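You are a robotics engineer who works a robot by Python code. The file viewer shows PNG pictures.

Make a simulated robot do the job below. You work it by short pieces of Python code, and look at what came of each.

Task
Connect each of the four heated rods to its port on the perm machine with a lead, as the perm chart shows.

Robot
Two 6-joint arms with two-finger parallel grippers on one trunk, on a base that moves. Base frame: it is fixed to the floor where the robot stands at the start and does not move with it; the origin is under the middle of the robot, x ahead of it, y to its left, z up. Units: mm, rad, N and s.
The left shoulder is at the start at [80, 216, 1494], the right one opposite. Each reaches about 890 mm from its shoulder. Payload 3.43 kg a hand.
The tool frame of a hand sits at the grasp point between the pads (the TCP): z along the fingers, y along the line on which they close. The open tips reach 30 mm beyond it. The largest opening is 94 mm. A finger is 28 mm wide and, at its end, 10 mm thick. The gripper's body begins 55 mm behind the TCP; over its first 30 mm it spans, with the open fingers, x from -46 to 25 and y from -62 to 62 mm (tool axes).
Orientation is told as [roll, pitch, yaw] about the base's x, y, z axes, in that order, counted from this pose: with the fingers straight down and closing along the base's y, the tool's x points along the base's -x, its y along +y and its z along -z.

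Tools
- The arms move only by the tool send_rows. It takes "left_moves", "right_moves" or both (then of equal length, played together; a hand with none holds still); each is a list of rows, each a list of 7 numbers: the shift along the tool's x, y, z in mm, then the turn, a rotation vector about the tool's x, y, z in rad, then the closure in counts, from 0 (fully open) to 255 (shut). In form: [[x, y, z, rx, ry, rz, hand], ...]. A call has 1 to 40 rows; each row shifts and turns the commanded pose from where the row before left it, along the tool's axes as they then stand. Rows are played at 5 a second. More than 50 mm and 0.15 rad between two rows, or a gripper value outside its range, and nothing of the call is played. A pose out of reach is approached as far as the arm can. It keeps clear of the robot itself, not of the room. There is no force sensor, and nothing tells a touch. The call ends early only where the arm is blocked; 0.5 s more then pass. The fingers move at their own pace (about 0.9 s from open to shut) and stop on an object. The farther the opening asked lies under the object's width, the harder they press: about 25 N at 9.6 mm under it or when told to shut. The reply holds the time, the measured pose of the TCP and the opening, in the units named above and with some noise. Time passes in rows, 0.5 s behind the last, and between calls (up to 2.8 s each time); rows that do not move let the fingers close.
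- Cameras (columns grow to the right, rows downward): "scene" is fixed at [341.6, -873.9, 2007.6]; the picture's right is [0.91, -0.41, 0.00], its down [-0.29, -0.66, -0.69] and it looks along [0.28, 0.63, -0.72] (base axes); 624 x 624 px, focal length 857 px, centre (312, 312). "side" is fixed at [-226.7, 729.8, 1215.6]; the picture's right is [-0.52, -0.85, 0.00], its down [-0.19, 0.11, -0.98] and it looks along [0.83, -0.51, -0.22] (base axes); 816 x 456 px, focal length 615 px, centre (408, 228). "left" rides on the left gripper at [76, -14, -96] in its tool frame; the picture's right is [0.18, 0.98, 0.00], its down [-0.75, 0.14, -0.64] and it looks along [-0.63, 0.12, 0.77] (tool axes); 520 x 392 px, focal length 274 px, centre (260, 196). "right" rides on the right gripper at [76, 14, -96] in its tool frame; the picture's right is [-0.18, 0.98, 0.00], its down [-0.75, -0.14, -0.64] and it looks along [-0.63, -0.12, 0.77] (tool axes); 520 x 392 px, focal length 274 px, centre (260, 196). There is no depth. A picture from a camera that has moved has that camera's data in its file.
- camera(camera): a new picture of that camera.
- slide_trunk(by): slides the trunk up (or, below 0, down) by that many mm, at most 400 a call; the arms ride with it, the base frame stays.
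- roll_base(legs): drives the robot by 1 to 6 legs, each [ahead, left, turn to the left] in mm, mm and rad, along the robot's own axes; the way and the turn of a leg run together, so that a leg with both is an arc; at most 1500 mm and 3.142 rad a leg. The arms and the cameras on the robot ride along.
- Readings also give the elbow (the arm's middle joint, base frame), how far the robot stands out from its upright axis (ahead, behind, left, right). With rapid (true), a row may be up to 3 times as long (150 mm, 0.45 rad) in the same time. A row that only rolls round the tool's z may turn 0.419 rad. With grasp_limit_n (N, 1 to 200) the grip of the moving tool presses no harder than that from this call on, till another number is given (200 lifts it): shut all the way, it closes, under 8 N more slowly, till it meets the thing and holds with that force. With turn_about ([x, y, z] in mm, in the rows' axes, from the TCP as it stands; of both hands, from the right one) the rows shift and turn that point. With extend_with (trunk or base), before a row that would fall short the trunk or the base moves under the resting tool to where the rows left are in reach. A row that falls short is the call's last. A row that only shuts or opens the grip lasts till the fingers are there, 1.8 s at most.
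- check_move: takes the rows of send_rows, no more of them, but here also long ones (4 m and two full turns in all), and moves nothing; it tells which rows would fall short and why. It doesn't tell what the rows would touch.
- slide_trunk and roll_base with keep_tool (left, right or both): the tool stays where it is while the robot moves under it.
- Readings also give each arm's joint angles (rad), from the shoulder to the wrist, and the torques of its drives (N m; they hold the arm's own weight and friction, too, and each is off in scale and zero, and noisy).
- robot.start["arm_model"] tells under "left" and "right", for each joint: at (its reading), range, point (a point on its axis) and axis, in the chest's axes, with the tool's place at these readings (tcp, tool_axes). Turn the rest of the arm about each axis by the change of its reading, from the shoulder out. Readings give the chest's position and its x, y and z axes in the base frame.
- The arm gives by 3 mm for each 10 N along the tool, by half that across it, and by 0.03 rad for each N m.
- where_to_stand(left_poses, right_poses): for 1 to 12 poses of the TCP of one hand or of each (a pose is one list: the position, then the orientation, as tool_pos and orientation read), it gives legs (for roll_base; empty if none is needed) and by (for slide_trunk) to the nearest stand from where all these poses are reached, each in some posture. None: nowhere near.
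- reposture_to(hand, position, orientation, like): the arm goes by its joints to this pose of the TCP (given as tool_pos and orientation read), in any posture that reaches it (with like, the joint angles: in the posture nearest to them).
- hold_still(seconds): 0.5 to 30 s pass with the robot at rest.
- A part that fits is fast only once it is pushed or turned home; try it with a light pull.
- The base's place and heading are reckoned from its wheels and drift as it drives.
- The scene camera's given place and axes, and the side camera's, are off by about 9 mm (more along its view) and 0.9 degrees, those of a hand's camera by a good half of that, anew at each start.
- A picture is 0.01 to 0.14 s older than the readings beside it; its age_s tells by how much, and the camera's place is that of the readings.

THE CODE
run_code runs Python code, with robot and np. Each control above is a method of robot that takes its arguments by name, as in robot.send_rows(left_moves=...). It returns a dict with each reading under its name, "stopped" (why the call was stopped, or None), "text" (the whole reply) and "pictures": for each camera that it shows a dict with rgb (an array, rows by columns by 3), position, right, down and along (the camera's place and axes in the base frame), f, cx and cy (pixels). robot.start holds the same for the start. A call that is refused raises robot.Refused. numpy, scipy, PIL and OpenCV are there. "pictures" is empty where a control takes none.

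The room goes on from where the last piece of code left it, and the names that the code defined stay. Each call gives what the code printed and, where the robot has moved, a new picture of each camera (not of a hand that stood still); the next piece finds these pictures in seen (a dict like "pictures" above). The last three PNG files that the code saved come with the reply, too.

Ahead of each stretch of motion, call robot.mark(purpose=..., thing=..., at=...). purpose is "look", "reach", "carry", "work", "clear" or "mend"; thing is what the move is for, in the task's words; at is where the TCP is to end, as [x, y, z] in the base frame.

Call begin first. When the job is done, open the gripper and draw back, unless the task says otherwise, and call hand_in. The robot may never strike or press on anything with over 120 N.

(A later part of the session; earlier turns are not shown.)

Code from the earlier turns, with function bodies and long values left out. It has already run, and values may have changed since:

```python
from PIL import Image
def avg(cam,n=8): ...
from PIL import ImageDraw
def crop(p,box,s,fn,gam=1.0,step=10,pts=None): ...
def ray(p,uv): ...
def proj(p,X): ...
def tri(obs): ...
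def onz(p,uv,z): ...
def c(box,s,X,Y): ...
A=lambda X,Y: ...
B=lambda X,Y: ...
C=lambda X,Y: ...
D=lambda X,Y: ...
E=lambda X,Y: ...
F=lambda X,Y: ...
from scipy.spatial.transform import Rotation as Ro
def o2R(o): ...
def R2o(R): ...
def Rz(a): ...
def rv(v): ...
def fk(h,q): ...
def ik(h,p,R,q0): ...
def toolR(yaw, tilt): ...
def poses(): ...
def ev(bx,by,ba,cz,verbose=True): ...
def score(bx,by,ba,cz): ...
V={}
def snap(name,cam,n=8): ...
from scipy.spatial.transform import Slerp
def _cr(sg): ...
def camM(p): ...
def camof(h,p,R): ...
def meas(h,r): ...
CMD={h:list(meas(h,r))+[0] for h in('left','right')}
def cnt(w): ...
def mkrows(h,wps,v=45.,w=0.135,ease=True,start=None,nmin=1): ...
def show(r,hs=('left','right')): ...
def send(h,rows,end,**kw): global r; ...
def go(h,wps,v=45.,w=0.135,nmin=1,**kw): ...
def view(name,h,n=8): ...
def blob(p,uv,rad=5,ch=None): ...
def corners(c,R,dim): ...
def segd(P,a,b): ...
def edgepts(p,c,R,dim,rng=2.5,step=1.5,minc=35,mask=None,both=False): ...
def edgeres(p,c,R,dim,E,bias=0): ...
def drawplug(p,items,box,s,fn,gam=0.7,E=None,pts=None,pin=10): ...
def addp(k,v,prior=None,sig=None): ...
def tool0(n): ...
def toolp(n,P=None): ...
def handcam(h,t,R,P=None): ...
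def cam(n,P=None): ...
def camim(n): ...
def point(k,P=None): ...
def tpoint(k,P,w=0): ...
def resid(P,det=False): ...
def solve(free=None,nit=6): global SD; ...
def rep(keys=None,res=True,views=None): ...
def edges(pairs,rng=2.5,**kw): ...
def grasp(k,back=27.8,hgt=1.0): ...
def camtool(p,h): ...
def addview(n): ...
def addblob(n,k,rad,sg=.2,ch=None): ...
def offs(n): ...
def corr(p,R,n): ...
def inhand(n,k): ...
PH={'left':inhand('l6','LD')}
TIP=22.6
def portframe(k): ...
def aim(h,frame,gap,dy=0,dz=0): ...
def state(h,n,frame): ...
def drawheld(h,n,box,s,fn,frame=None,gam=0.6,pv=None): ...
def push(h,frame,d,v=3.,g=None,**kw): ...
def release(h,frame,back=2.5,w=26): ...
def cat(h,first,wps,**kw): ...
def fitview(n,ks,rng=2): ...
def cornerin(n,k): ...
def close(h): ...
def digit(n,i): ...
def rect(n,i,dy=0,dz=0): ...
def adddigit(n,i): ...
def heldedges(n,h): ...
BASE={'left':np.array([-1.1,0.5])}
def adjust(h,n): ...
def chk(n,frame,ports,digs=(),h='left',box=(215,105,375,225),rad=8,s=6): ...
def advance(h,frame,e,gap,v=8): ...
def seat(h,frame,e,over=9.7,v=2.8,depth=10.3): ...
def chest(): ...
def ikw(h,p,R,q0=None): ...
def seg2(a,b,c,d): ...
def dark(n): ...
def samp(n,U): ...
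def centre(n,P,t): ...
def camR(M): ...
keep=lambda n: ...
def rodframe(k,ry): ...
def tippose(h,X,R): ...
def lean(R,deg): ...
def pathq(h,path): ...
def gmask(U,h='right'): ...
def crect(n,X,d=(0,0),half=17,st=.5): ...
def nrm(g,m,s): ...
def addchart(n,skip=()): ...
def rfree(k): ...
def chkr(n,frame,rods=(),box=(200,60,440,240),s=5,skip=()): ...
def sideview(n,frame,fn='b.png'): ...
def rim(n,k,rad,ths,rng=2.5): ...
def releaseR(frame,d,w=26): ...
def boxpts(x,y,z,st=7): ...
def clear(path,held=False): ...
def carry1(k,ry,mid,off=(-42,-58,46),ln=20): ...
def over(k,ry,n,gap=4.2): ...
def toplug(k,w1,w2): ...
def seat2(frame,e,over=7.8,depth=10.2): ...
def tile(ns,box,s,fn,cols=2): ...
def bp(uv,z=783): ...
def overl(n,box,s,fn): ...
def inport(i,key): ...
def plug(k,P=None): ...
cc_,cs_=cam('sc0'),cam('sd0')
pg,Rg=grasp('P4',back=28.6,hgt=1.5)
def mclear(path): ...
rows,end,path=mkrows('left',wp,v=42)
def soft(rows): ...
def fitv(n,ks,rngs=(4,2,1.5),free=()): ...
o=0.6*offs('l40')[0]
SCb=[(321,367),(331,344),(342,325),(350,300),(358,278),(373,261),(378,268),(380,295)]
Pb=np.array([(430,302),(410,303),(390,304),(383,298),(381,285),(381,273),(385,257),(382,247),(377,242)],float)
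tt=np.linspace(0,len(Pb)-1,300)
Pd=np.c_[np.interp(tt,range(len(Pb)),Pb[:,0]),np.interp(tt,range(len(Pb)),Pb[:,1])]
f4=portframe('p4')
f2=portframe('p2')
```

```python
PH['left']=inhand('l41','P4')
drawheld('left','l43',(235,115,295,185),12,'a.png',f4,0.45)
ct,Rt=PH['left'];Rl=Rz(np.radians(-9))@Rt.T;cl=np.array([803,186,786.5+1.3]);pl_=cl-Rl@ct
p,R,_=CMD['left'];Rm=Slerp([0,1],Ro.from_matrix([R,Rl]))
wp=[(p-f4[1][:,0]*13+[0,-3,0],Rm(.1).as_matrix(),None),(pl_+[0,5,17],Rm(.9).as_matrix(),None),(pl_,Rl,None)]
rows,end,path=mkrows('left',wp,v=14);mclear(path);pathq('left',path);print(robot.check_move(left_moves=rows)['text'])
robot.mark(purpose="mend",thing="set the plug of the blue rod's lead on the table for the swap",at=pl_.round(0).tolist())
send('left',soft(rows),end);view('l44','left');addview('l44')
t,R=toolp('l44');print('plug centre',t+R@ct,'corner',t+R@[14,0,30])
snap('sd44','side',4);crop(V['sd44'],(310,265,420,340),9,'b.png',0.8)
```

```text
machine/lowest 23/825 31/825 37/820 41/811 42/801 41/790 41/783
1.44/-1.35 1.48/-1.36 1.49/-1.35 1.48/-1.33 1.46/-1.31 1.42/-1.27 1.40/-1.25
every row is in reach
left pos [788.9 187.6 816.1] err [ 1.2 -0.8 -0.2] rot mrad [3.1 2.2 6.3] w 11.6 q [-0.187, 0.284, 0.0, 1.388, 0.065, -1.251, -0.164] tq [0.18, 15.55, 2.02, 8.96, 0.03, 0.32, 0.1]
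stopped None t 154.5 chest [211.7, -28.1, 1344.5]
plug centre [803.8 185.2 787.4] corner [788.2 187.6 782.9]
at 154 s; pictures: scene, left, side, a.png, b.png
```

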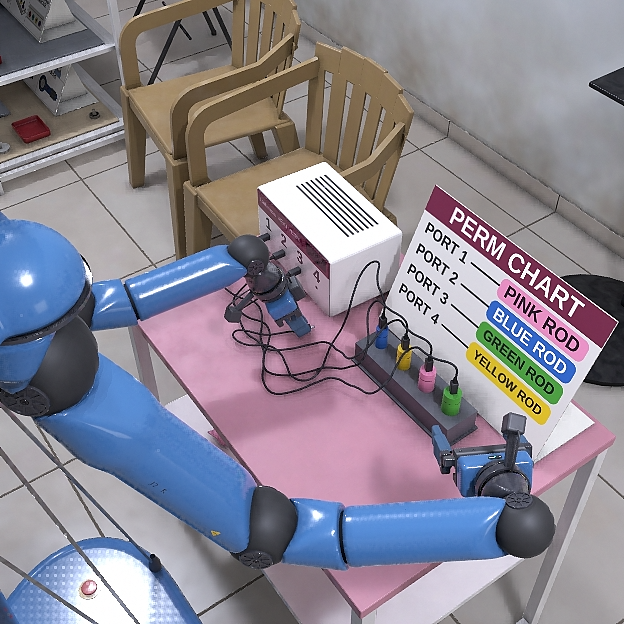

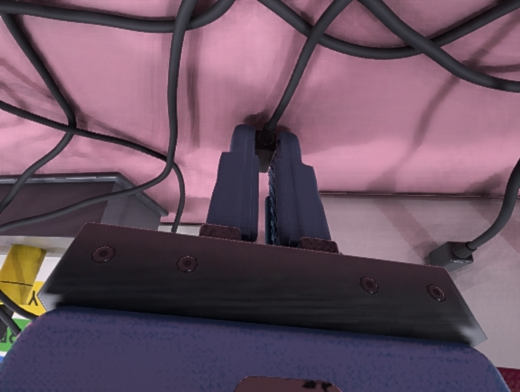

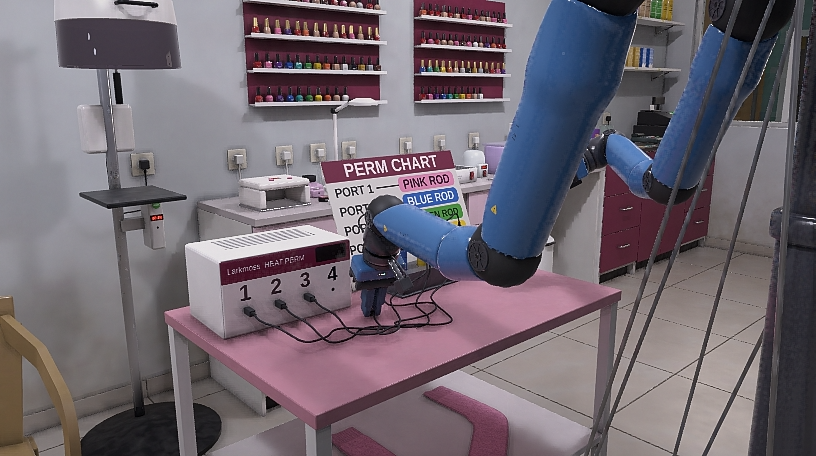

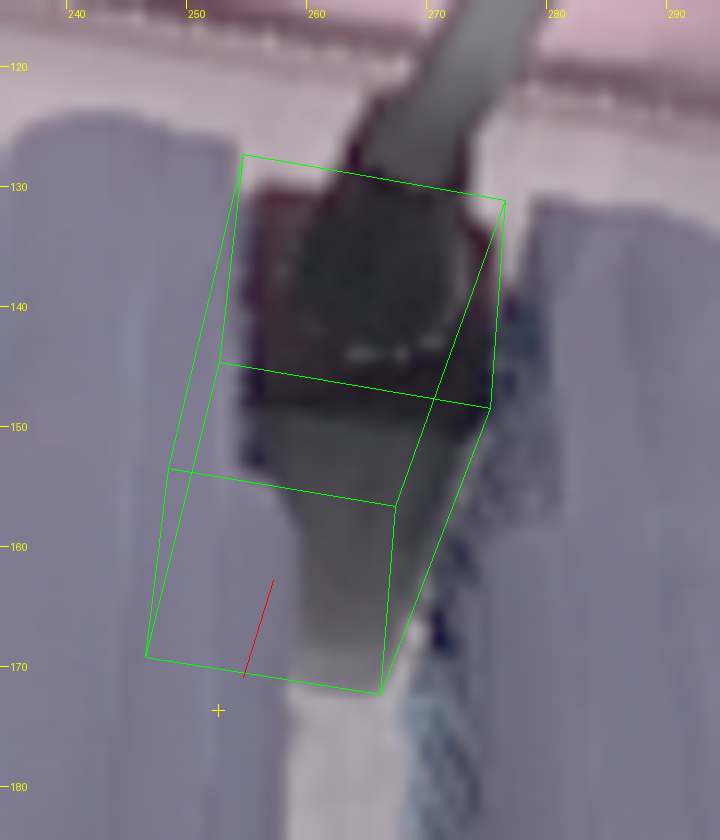

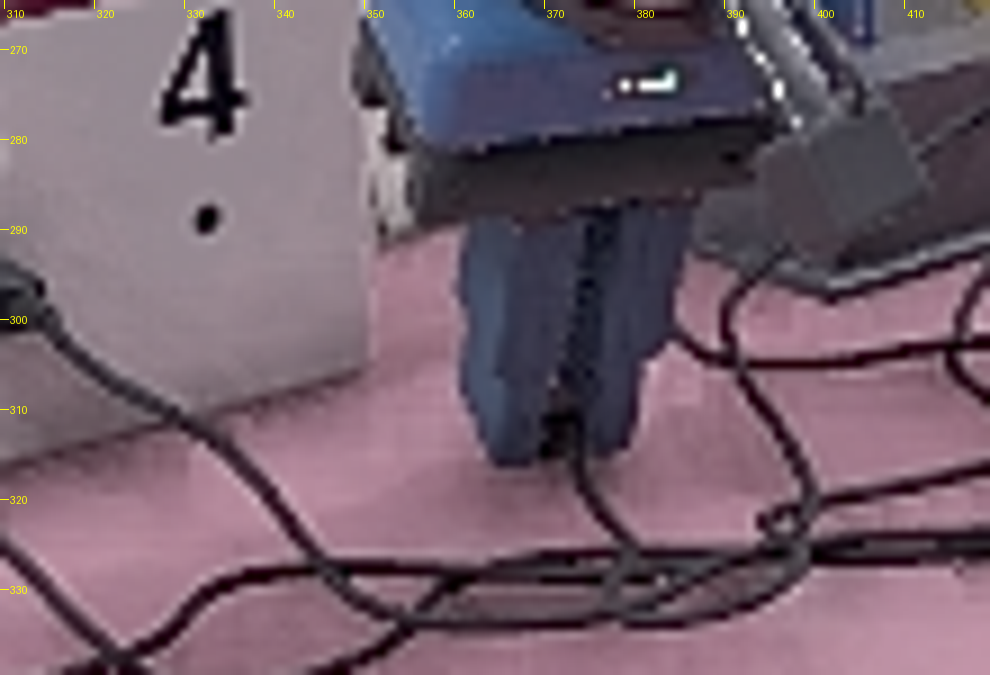

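```python
p,R,_=CMD['left'];first=([[0,0,0,0,0,0,cnt(26)]],[p,R,cnt(26)])
pg,Rg=grasp('P2',back=28.6,hgt=1.5);Rm=Slerp([0,1],Ro.from_matrix([R,Rg]))
wp=[(p-R[:,2]*30+[4,0,5],R,None),((778,235,898),Rm(.55).as_matrix(),None),(pg-Rg[:,2]*58+[0,-22,0],Rg,None),(pg-Rg[:,2]*26,Rg,None)]
r2,end,path=mkrows('left',wp,v=30,start=first[1]);mclear(path);pathq('left',path);print([p.round().tolist() for p,_ in path])
rows=first[0]+soft(r2);t_=robot.check_move(left_moves=rows)['text'];print(t_)
assert 'every row' in t_
robot.mark(purpose="mend",thing="plug in port 2: its lead goes to the yellow rod and belongs in port 4",at=pg.round(0).tolist())
send('left',rows,end);view('l45','left');addview('l45')
fitv('l45',['P2','P3']);cornerin('l45','P2')
drawplug(camim('l45'),[plug('P%d'%i) for i in(2,3)],(130,60,340,190),5,'a.png',0.6)
snap('sc45','scene',6);crop(V['sc45'],(225,270,365,390),7,'b.png',0.9)
snap('sd45','side',6);crop(V['sd45'],(310,275,430,345),8,'c.png',0.8)
```

```text
machine/lowest 45/796 49/821 51/845 49/862 47/869 42/874 36/877 30/878 20/862 14/849
1.46/-1.30 1.55/-1.38 1.61/-1.45 1.65/-1.50 1.66/-1.51 1.65/-1.52 1.62/-1.52 1.59/-1.51 1.50/-1.45 1.43/-1.40
[[783.0, 189.0, 830.0], [779.0, 192.0, 855.0], [778.0, 207.0, 879.0], [778.0, 230.0, 896.0], [779.0, 254.0, 903.0], [781.0, 282.0, 907.0], [784.0, 311.0, 910.0], [788.0, 335.0, 912.0], [796.0, 352.0, 896.0], [801.0, 359.0, 883.0]]
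every row is in reach
left pos [802.6 359.7 882.6] err [1.4 0.7 0.1] rot mrad [ 1.5  2.5 -1.2] w 26.2 q [0.119, 0.398, 0.0, 1.424, 0.075, -1.396, -0.182] tq [0.12, 16.77, 2.18, 8.77, -0.05, 0.4, 0.07]
stopped None t 157.8 chest [211.7, -28.0, 1344.5]
v_l45 [-0.17, -0.48, -0.33, -0.11, 0.16, -0.59] +- [0.18, 0.08, 0.13, 1.15, 1.19, 1.13]
l45 P2e 0.35(46); l45 P3e 0.21(53)
corner in plug frame [-26.    0.3  19.4] offs [ 0.9 -0.1 -0.2]
at 158 s; pictures: scene, left, side, a.png, b.png, c.png
```

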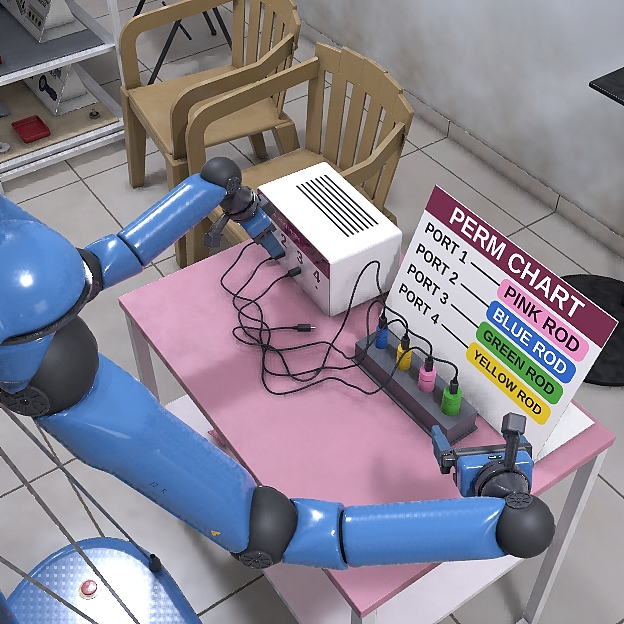

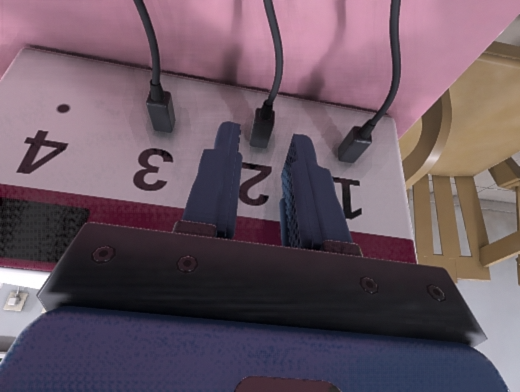

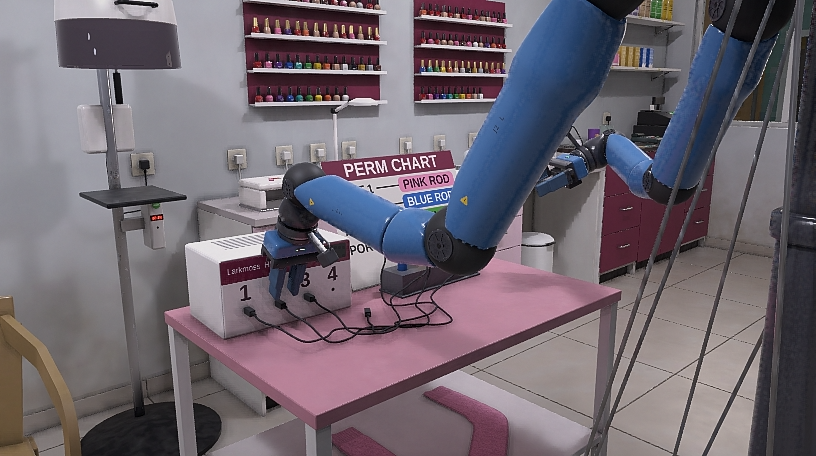

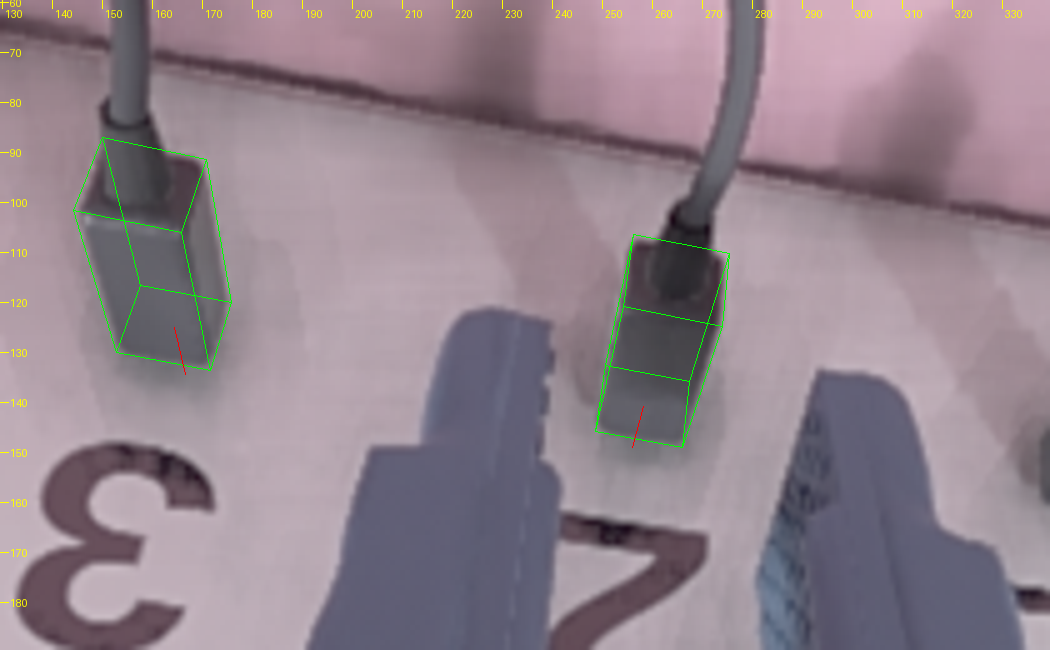

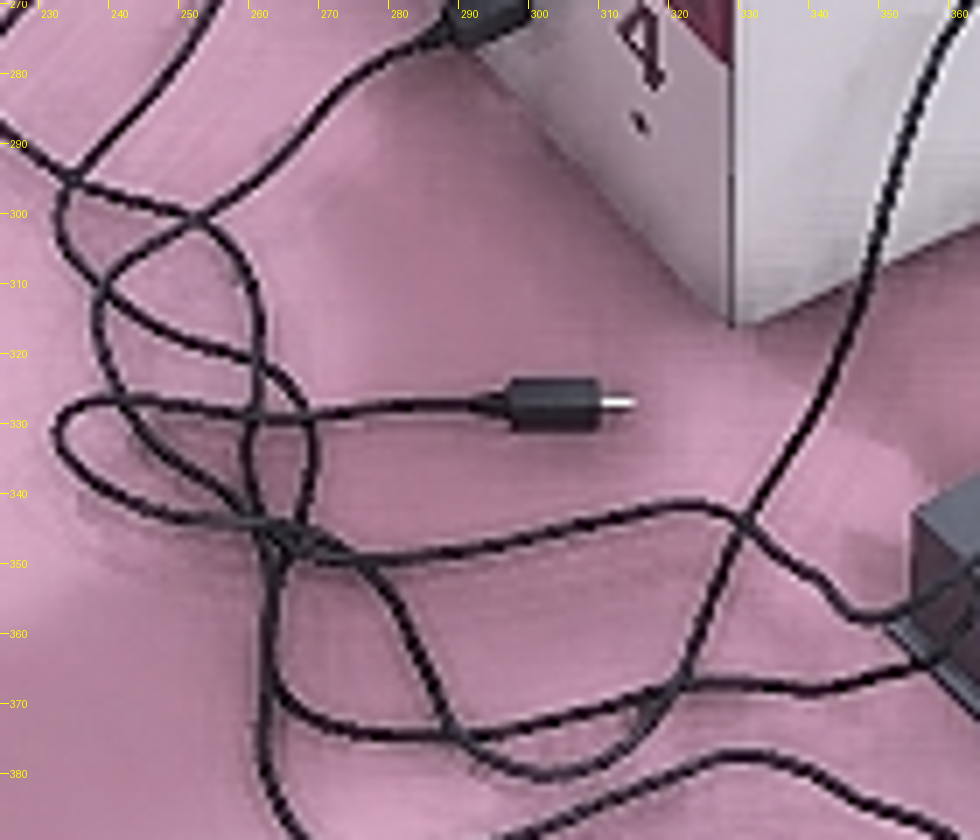

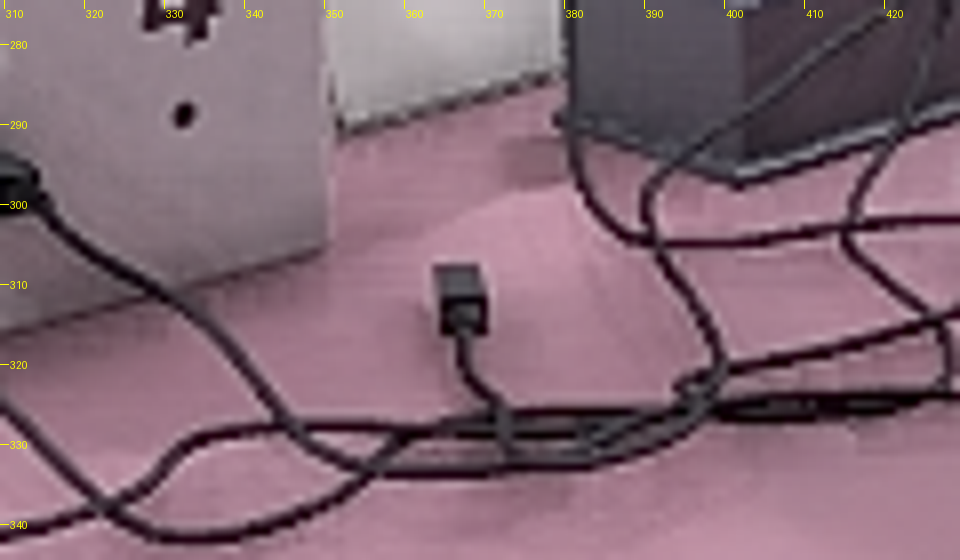

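```python
o=0.6*offs('l45')[0]+[0.3,0,-0.3]
go('left',[(pg-o,Rg,None)],v=10);view('l46','left');addview('l46');fitv('l46',['P2','P3'],(3,2,1.5));cornerin('l46','P2')
drawplug(camim('l46'),[plug('P%d'%i) for i in(2,3)],(110,80,320,200),5,'a.png',0.6)
```

```text
left pos [812.5 360.5 858.9] err [ 1.2  0.  -0.5] rot mrad [ 1.5  2.5 -1.2] w 26.2 q [0.115, 0.421, 0.0, 1.316, 0.075, -1.311, -0.185] tq [0.1, 17.14, 2.13, 9.01, 0.0, 0.42, -0.02]
stopped None t 159.0 chest [211.7, -28.0, 1344.5]
v_l46 [0.11, -0.12, -0.09, 0.05, 0.09, -0.92] +- [0.15, 0.06, 0.1, 1.15, 1.19, 1.14]
l46 P2e 0.48(50); l46 P3e 0.27(51)
corner in plug frame [-16.1   0.   -3.4] offs [ 0.8 -0.1  0.2]
at 159 s; pictures: scene, left, side, a.png
```

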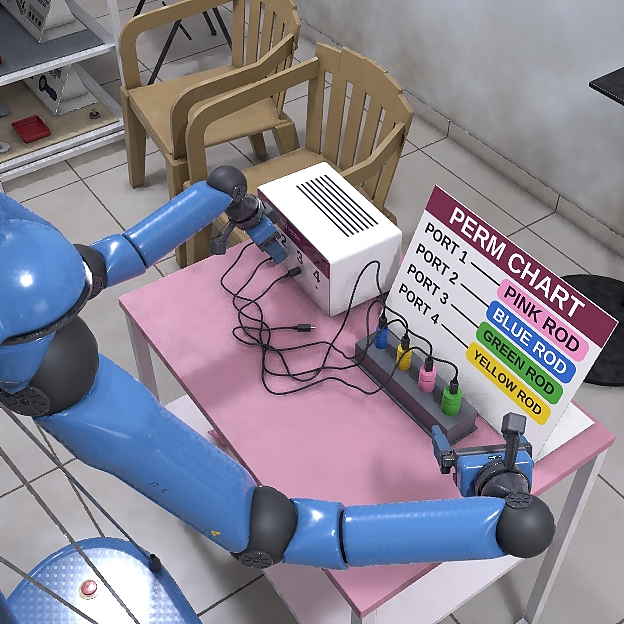

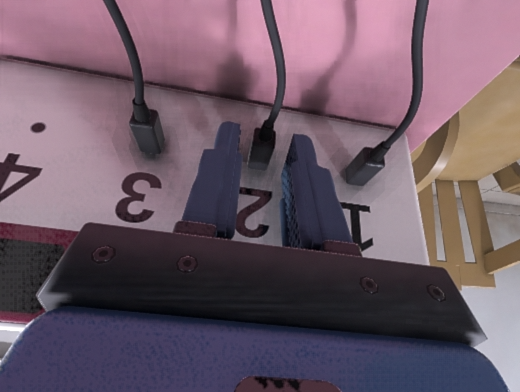

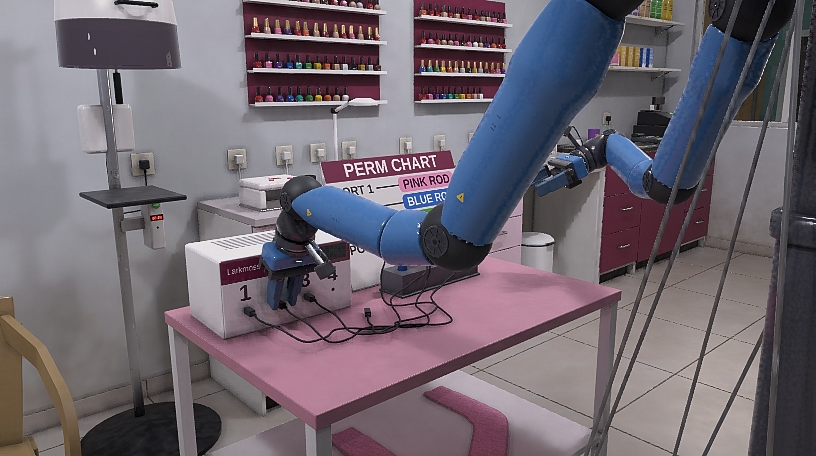

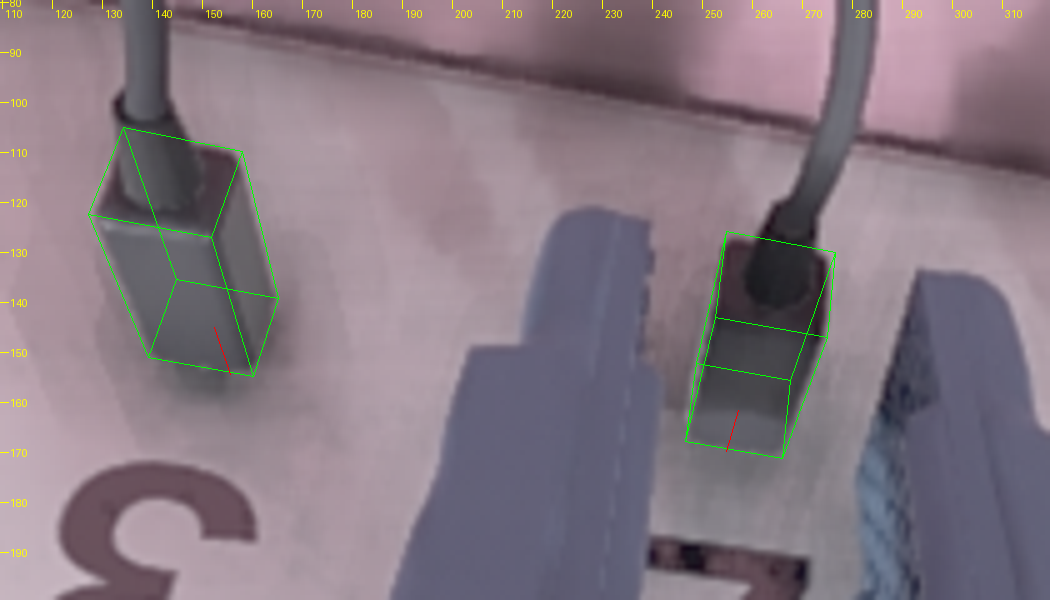

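```python
p,R,_=CMD['left'];first=([[0,0,0,0,0,0,255]],[p,R,255])
rows,end=cat('left',first,[(p-f2[1][:,0]*16,R,None)],v=3)
PH['left']=inhand('l46','P2')
send('left',rows,end)
view('l47','left');addview('l47');addblob('l47','p4',8,.15);fitv('l47',['P3'],(4,3,2,1.5));state('left','l47',f2);print(offs('l47')[0],heldedges('l47','left'),heldedges('l46','left'))
drawheld('left','l47',(235,115,295,185),12,'a.png',f2,0.45)
snap('sc47','scene',4);crop(V['sc47'],(240,220,330,300),10,'b.png',0.9)
```

```text
left pos [797.7 359.7 857.7] err [ 2.3  1.2 -1.7] rot mrad [-4.5 -0.2 -3.1] w 11.2 q [0.122, 0.375, 0.0, 1.386, 0.084, -1.333, -0.188] tq [0.18, 17.57, 2.07, 8.75, -0.03, 0.49, 0.02]
stopped None t 161.4 chest [211.9, -28.1, 1344.5]
l47 p4 pred [ 51.2 143.8] seen [ 52.5 143.9]
v_l47 [-0.69, -0.04, 0.68, 0.29, 0.32, -1.44] +- [0.27, 0.09, 0.2, 1.07, 1.18, 1.06]
l47 p4 [-0.2, -0.2]; l47 P3e 0.27(51)
tip in socket frame [-5.81, 0.26, -0.9] rot mrad [-3.8 -7.  -3. ]
[ 1.1  0.1 -0.7] [0.2 1.4] [-0.7  0.9]
at 161 s; pictures: scene, left, side, a.png, b.png
```

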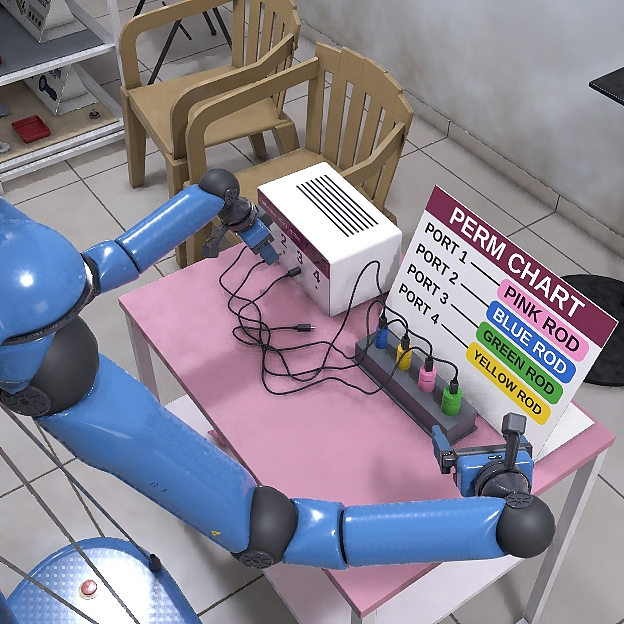

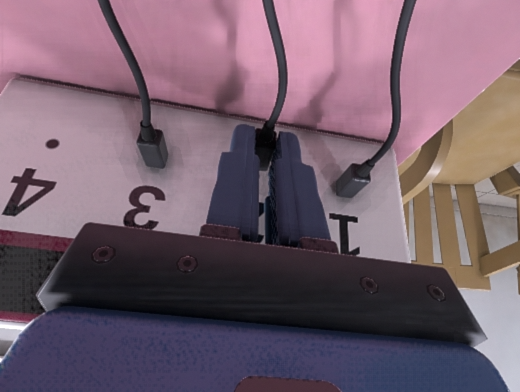

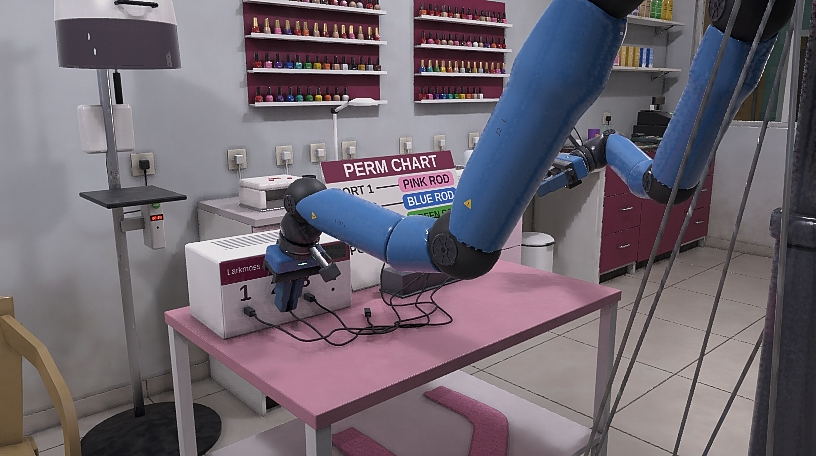

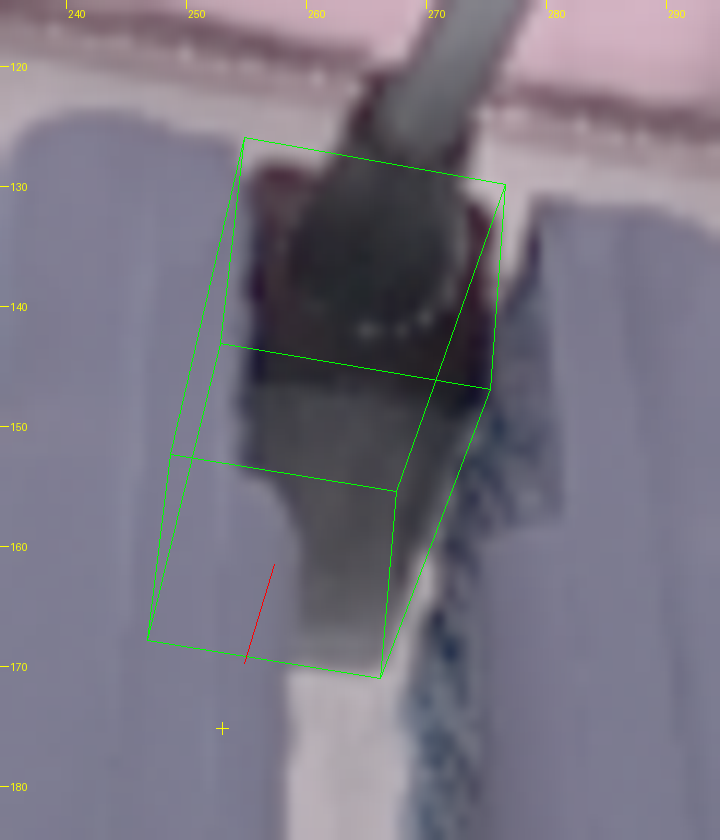

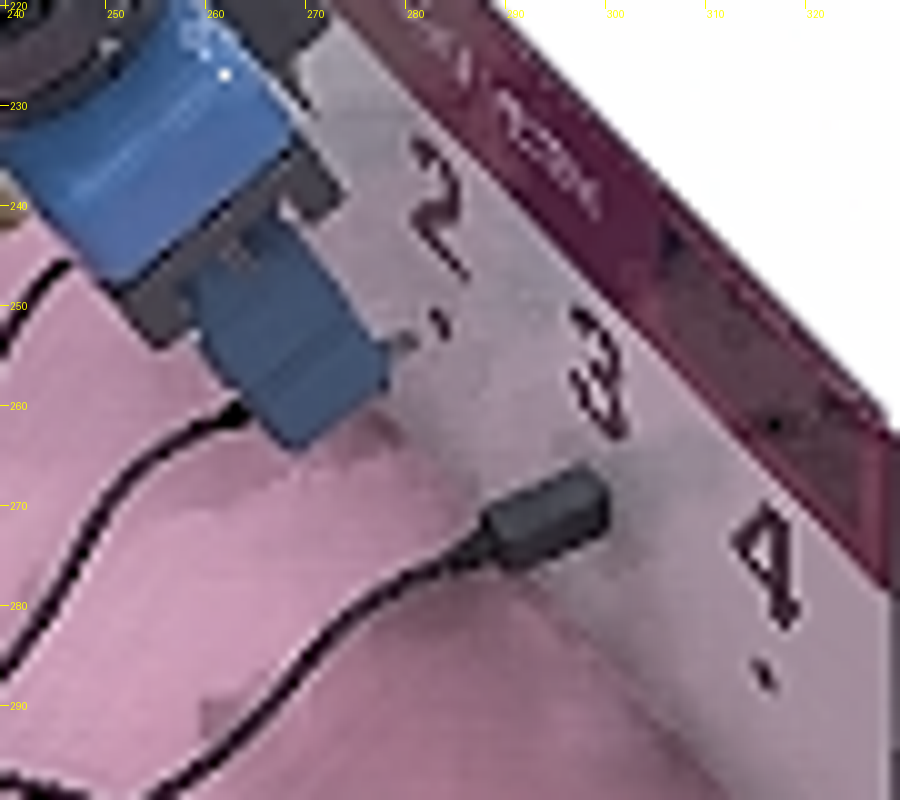

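```python
def strip(ns,box,s,fn,g=0.45,hl=()):
    ims=[]
    for n in ns:
        a_=np.asarray(V[n]['rgb'],float).clip(0,255)/255
        im=Image.fromarray((255*np.clip(a_*2,0,1)**g).astype('uint8')).crop(box);im=im.resize((im.width*s,im.height*s),Image.BICUBIC);d=ImageDraw.Draw(im)
        for v_ in range(box[1],box[3],5): d.line([0,(v_-box[1])*s,12,(v_-box[1])*s],fill=(255,255,0));d.text((14,(v_-box[1])*s),str(v_),fill=(255,255,0))
        d.text((60,2),n,fill=(255,0,0));ims.append(im)
    w,h=ims[0].size;o=Image.new('RGB',(w*len(ims),h))
    for i,im in enumerate(ims):o.paste(im,(i*w,0))
    o.save(fn)
strip(['l46','l47','l41','l42','l43'],(250,115,280,180),11,'a.png',0.7)
for n in ['l46','l47','l41','l42','l43']:
    a_=np.asarray(V[n]['rgb'],float).mean(2)
    print(n,'c256-258',a_[124:152,256:259].mean(1).round().astype(int).tolist());print('   c260-263',a_[160:176,260:264].mean(1).round().astype(int).tolist());print('   c264-268',a_[136:152,263:269].mean(1).round().astype(int).tolist())
```

```text
l46 c256-258 [94, 94, 92, 67, 30, 19, 22, 23, 23, 23, 21, 20, 19, 19, 20, 20, 20, 20, 18, 18, 18, 19, 21, 25, 26, 26, 28, 28]
   c260-263 [33, 35, 39, 48, 51, 51, 51, 51, 50, 51, 61, 65, 64, 66, 67, 69]
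   c264-268 [11, 10, 10, 10, 10, 14, 18, 19, 20, 21, 24, 26, 29, 30, 30, 30]
l47 c256-258 [100, 100, 101, 98, 52, 18, 15, 16, 16, 13, 11, 10, 9, 8, 6, 6, 7, 7, 7, 6, 5, 5, 5, 10, 12, 13, 14, 14]
   c260-263 [21, 22, 23, 26, 27, 28, 31, 39, 47, 48, 64, 109, 115, 112, 110, 110]
   c264-268 [5, 5, 5, 4, 4, 5, 9, 5, 4, 4, 6, 8, 12, 14, 15, 15]
l41 c256-258 [101, 100, 99, 100, 88, 42, 20, 23, 23, 23, 23, 21, 21, 20, 17, 18, 20, 21, 22, 21, 21, 20, 22, 22, 25, 27, 28, 28]
   c260-263 [31, 32, 32, 34, 38, 46, 49, 50, 51, 50, 50, 52, 64, 60, 59, 60]
   c264-268 [11, 11, 10, 10, 10, 9, 11, 18, 21, 22, 23, 24, 25, 28, 30, 30]
l42 c256-258 [124, 119, 118, 121, 121, 98, 47, 15, 14, 13, 11, 10, 9, 13, 9, 8, 8, 8, 8, 7, 7, 7, 5, 5, 5, 9, 11, 10]
   c260-263 [19, 19, 19, 20, 21, 22, 24, 26, 31, 41, 47, 48, 55, 61, 59, 59]
   c264-268 [5, 5, 5, 5, 5, 5, 4, 5, 10, 5, 4, 3, 4, 5, 9, 12]
l43 c256-258 [104, 106, 109, 113, 113, 93, 45, 16, 14, 14, 11, 11, 10, 12, 9, 8, 8, 9, 8, 7, 7, 6, 5, 5, 4, 9, 11, 11]
   c260-263 [21, 21, 22, 23, 24, 26, 28, 30, 35, 45, 51, 51, 69, 100, 98, 94]
   c264-268 [5, 5, 5, 5, 5, 5, 5, 6, 12, 5, 3, 3, 4, 5, 9, 13]
at 161 s; pictures: a.png
```

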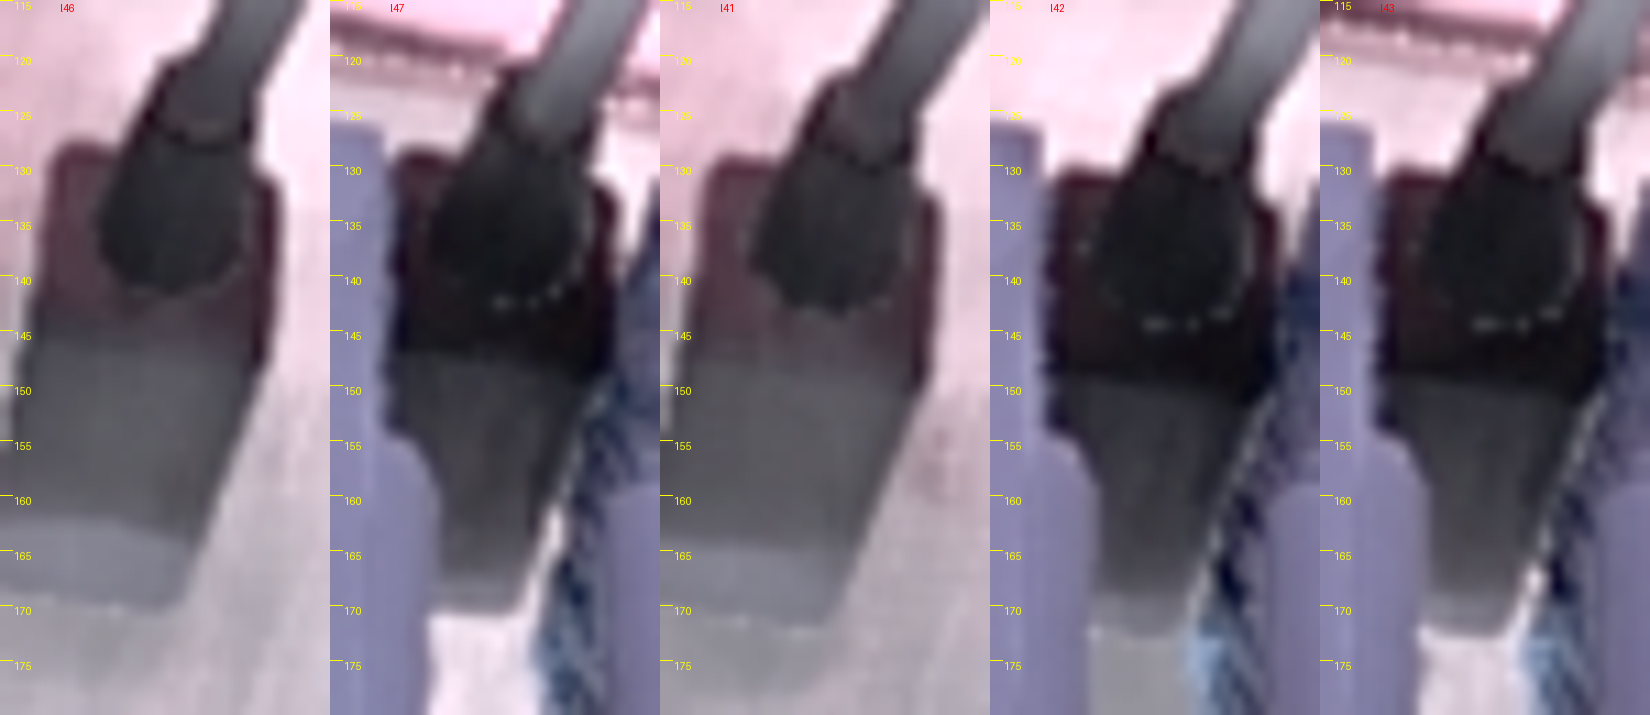

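```python
ct,Rt=inhand('l46','P2');Rt=Rt@rv([0,0.007,0]);PH['left']=(ct+Rt[:,2]*0.4,Rt);BASE['left']=heldedges('l47','left')
o=np.array([0.9,-0.2,-0.6])
def A_(f,g,dy=0,dz=0): p_,R_=aim('left',f,g,dy,dz);return p_-o,R_,None
wp=[A_(f2,13,-14,20),A_(f2,18,-62,30),A_(f4,16,14,19),A_(f4,10,0,1),A_(f4,4)]
rows,end,path=mkrows('left',wp,v=21);mclear(path);pathq('left',path)
print([(f4[1].T@(p+R@(ct+Rt[:,0]*TIP)-f4[0])).round().tolist() for p,R in path])
t_=robot.check_move(left_moves=soft(rows))['text'];print(t_);assert 'every row' in t_
robot.mark(purpose="mend",thing="carry the plug of the yellow rod's lead to port 4",at=aim('left',f4,-10)[0].round(0).tolist())
send('left',soft(rows),end)
def chk2(n,frame,ks,ports=()):
    view(n,'left');addview(n)
    for k in ports: addblob(n,k,8,.15)
    fitv(n,ks,(4,3,2,1.5));e=state('left',n,frame);print('offs',frame[1].T@offs(n)[0],'held',(heldedges(n,'left')-BASE['left']).round(2).tolist())
    drawheld('left',n,(225,115,305,195),10,'a.png',frame,0.45);return e
e,a=chk2('l48',f4,['P3'],['p2'])
snap('sc48','scene',6);crop(V['sc48'],(225,260,345,370),8,'b.png',0.9)
```

```text
machine/lowest 23/835 27/847 29/853 31/856 32/856 32/852 30/845 25/829 18/826
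1.44/-1.37 1.50/-1.42 1.53/-1.44 1.55/-1.45 1.56/-1.45 1.55/-1.44 1.52/-1.42 1.46/-1.36 1.42/-1.34
[[-10.0, 120.0, 9.0], [-14.0, 108.0, 21.0], [-16.0, 90.0, 27.0], [-18.0, 70.0, 30.0], [-19.0, 51.0, 29.0], [-19.0, 30.0, 25.0], [-17.0, 14.0, 19.0], [-13.0, 1.0, 3.0], [-5.0, 0.0, 0.0]]
every row is in reach
left pos [816.7 234.9 860.4] err [ 3.6 -0.8  0.4] rot mrad [-4.2 -2.9 -3.1] w 11.2 q [-0.136, 0.361, 0.0, 1.41, -0.028, -1.339, 0.073] tq [0.16, 17.0, 2.25, 8.59, -0.04, 0.33, -0.02]
stopped None t 163.7 chest [211.6, -28.0, 1344.5]
l48 p2 pred [430.4 200.2] seen [429.4 199.5]
v_l48 [0.16, 1.02, 0.41, -0.53, 0.21, -0.16] +- [0.28, 0.21, 0.22, 1.07, 1.19, 1.07]
l48 p2 [-0.1, -0.1]; l48 P3e 0.18(45)
tip in socket frame [-2.49, 0.13, 0.99] rot mrad [-4.6 -1.4 -1.5]
offs [2.3 0.  0.3] held [-0.05, 0.0]
at 164 s; pictures: scene, left, side, a.png, b.png
```

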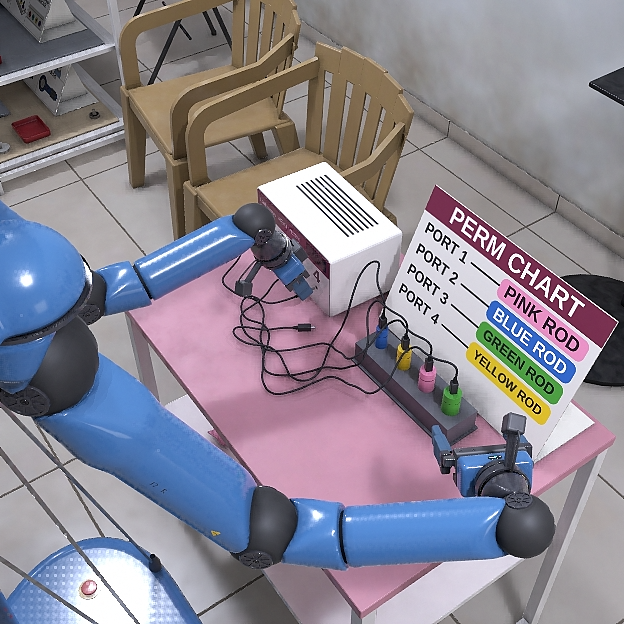

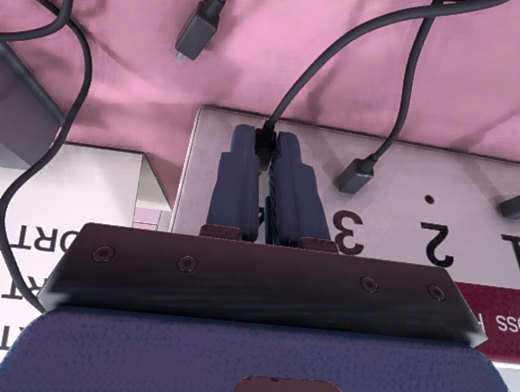

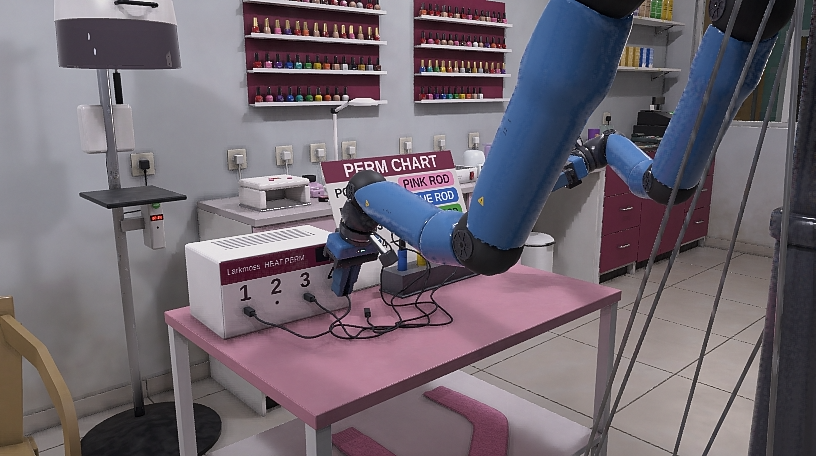

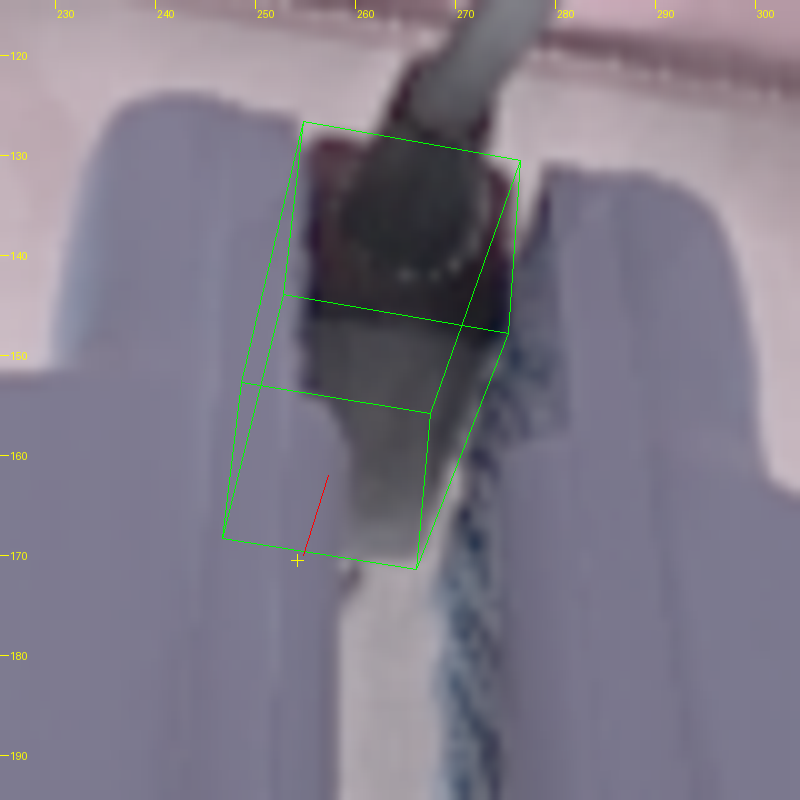

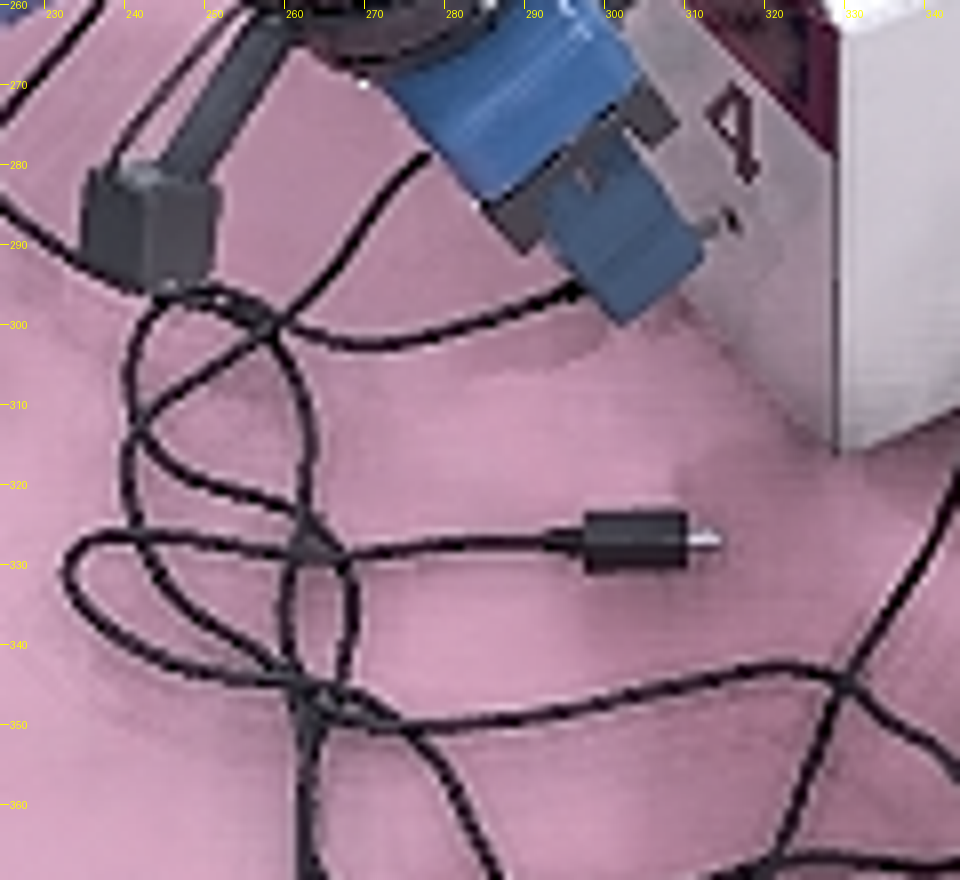

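```python
robot.mark(purpose="mend",thing="press the plug of the yellow rod's lead into port 4",at=aim('left',f4,-10)[0].round(0).tolist())
seat('left',f4,np.array([e[0],0.1,0.85]),over=11.3)
e,a=chk2('l49',f4,['P3'],['p2'])
snap('sc49','scene',6);crop(V['sc49'],(270,255,340,320),12,'b.png',0.9)
```

```text
left pos [828.8 238.1 860. ] err [-8.2 -0.5  0.9] rot mrad [-1.7 20.6  2.4] w 11.2 q [-0.134, 0.428, 0.0, 1.307, -0.03, -1.326, 0.073] tq [0.81, 25.28, 2.13, 10.16, -0.2, 4.27, -0.08]
stopped None t 166.2 chest [206.3, -29.3, 1345.1]
l49 p2 pred [442.7 193.8] seen [442.8 193.2]
v_l49 [0.54, 0.73, 0.23, -0.95, 0.18, -0.72] +- [0.25, 0.2, 0.22, 1.07, 1.19, 1.05]
l49 p2 [-0.1, -0.2]; l49 P3e 0.23(55)
tip in socket frame [10.44, 0.68, -0.63] rot mrad [-0.8 21.1  1.4]
offs [-8.2  0.4  0.4] held [-0.05, 0.0]
at 166 s; pictures: scene, right, left, side, a.png, b.png
```

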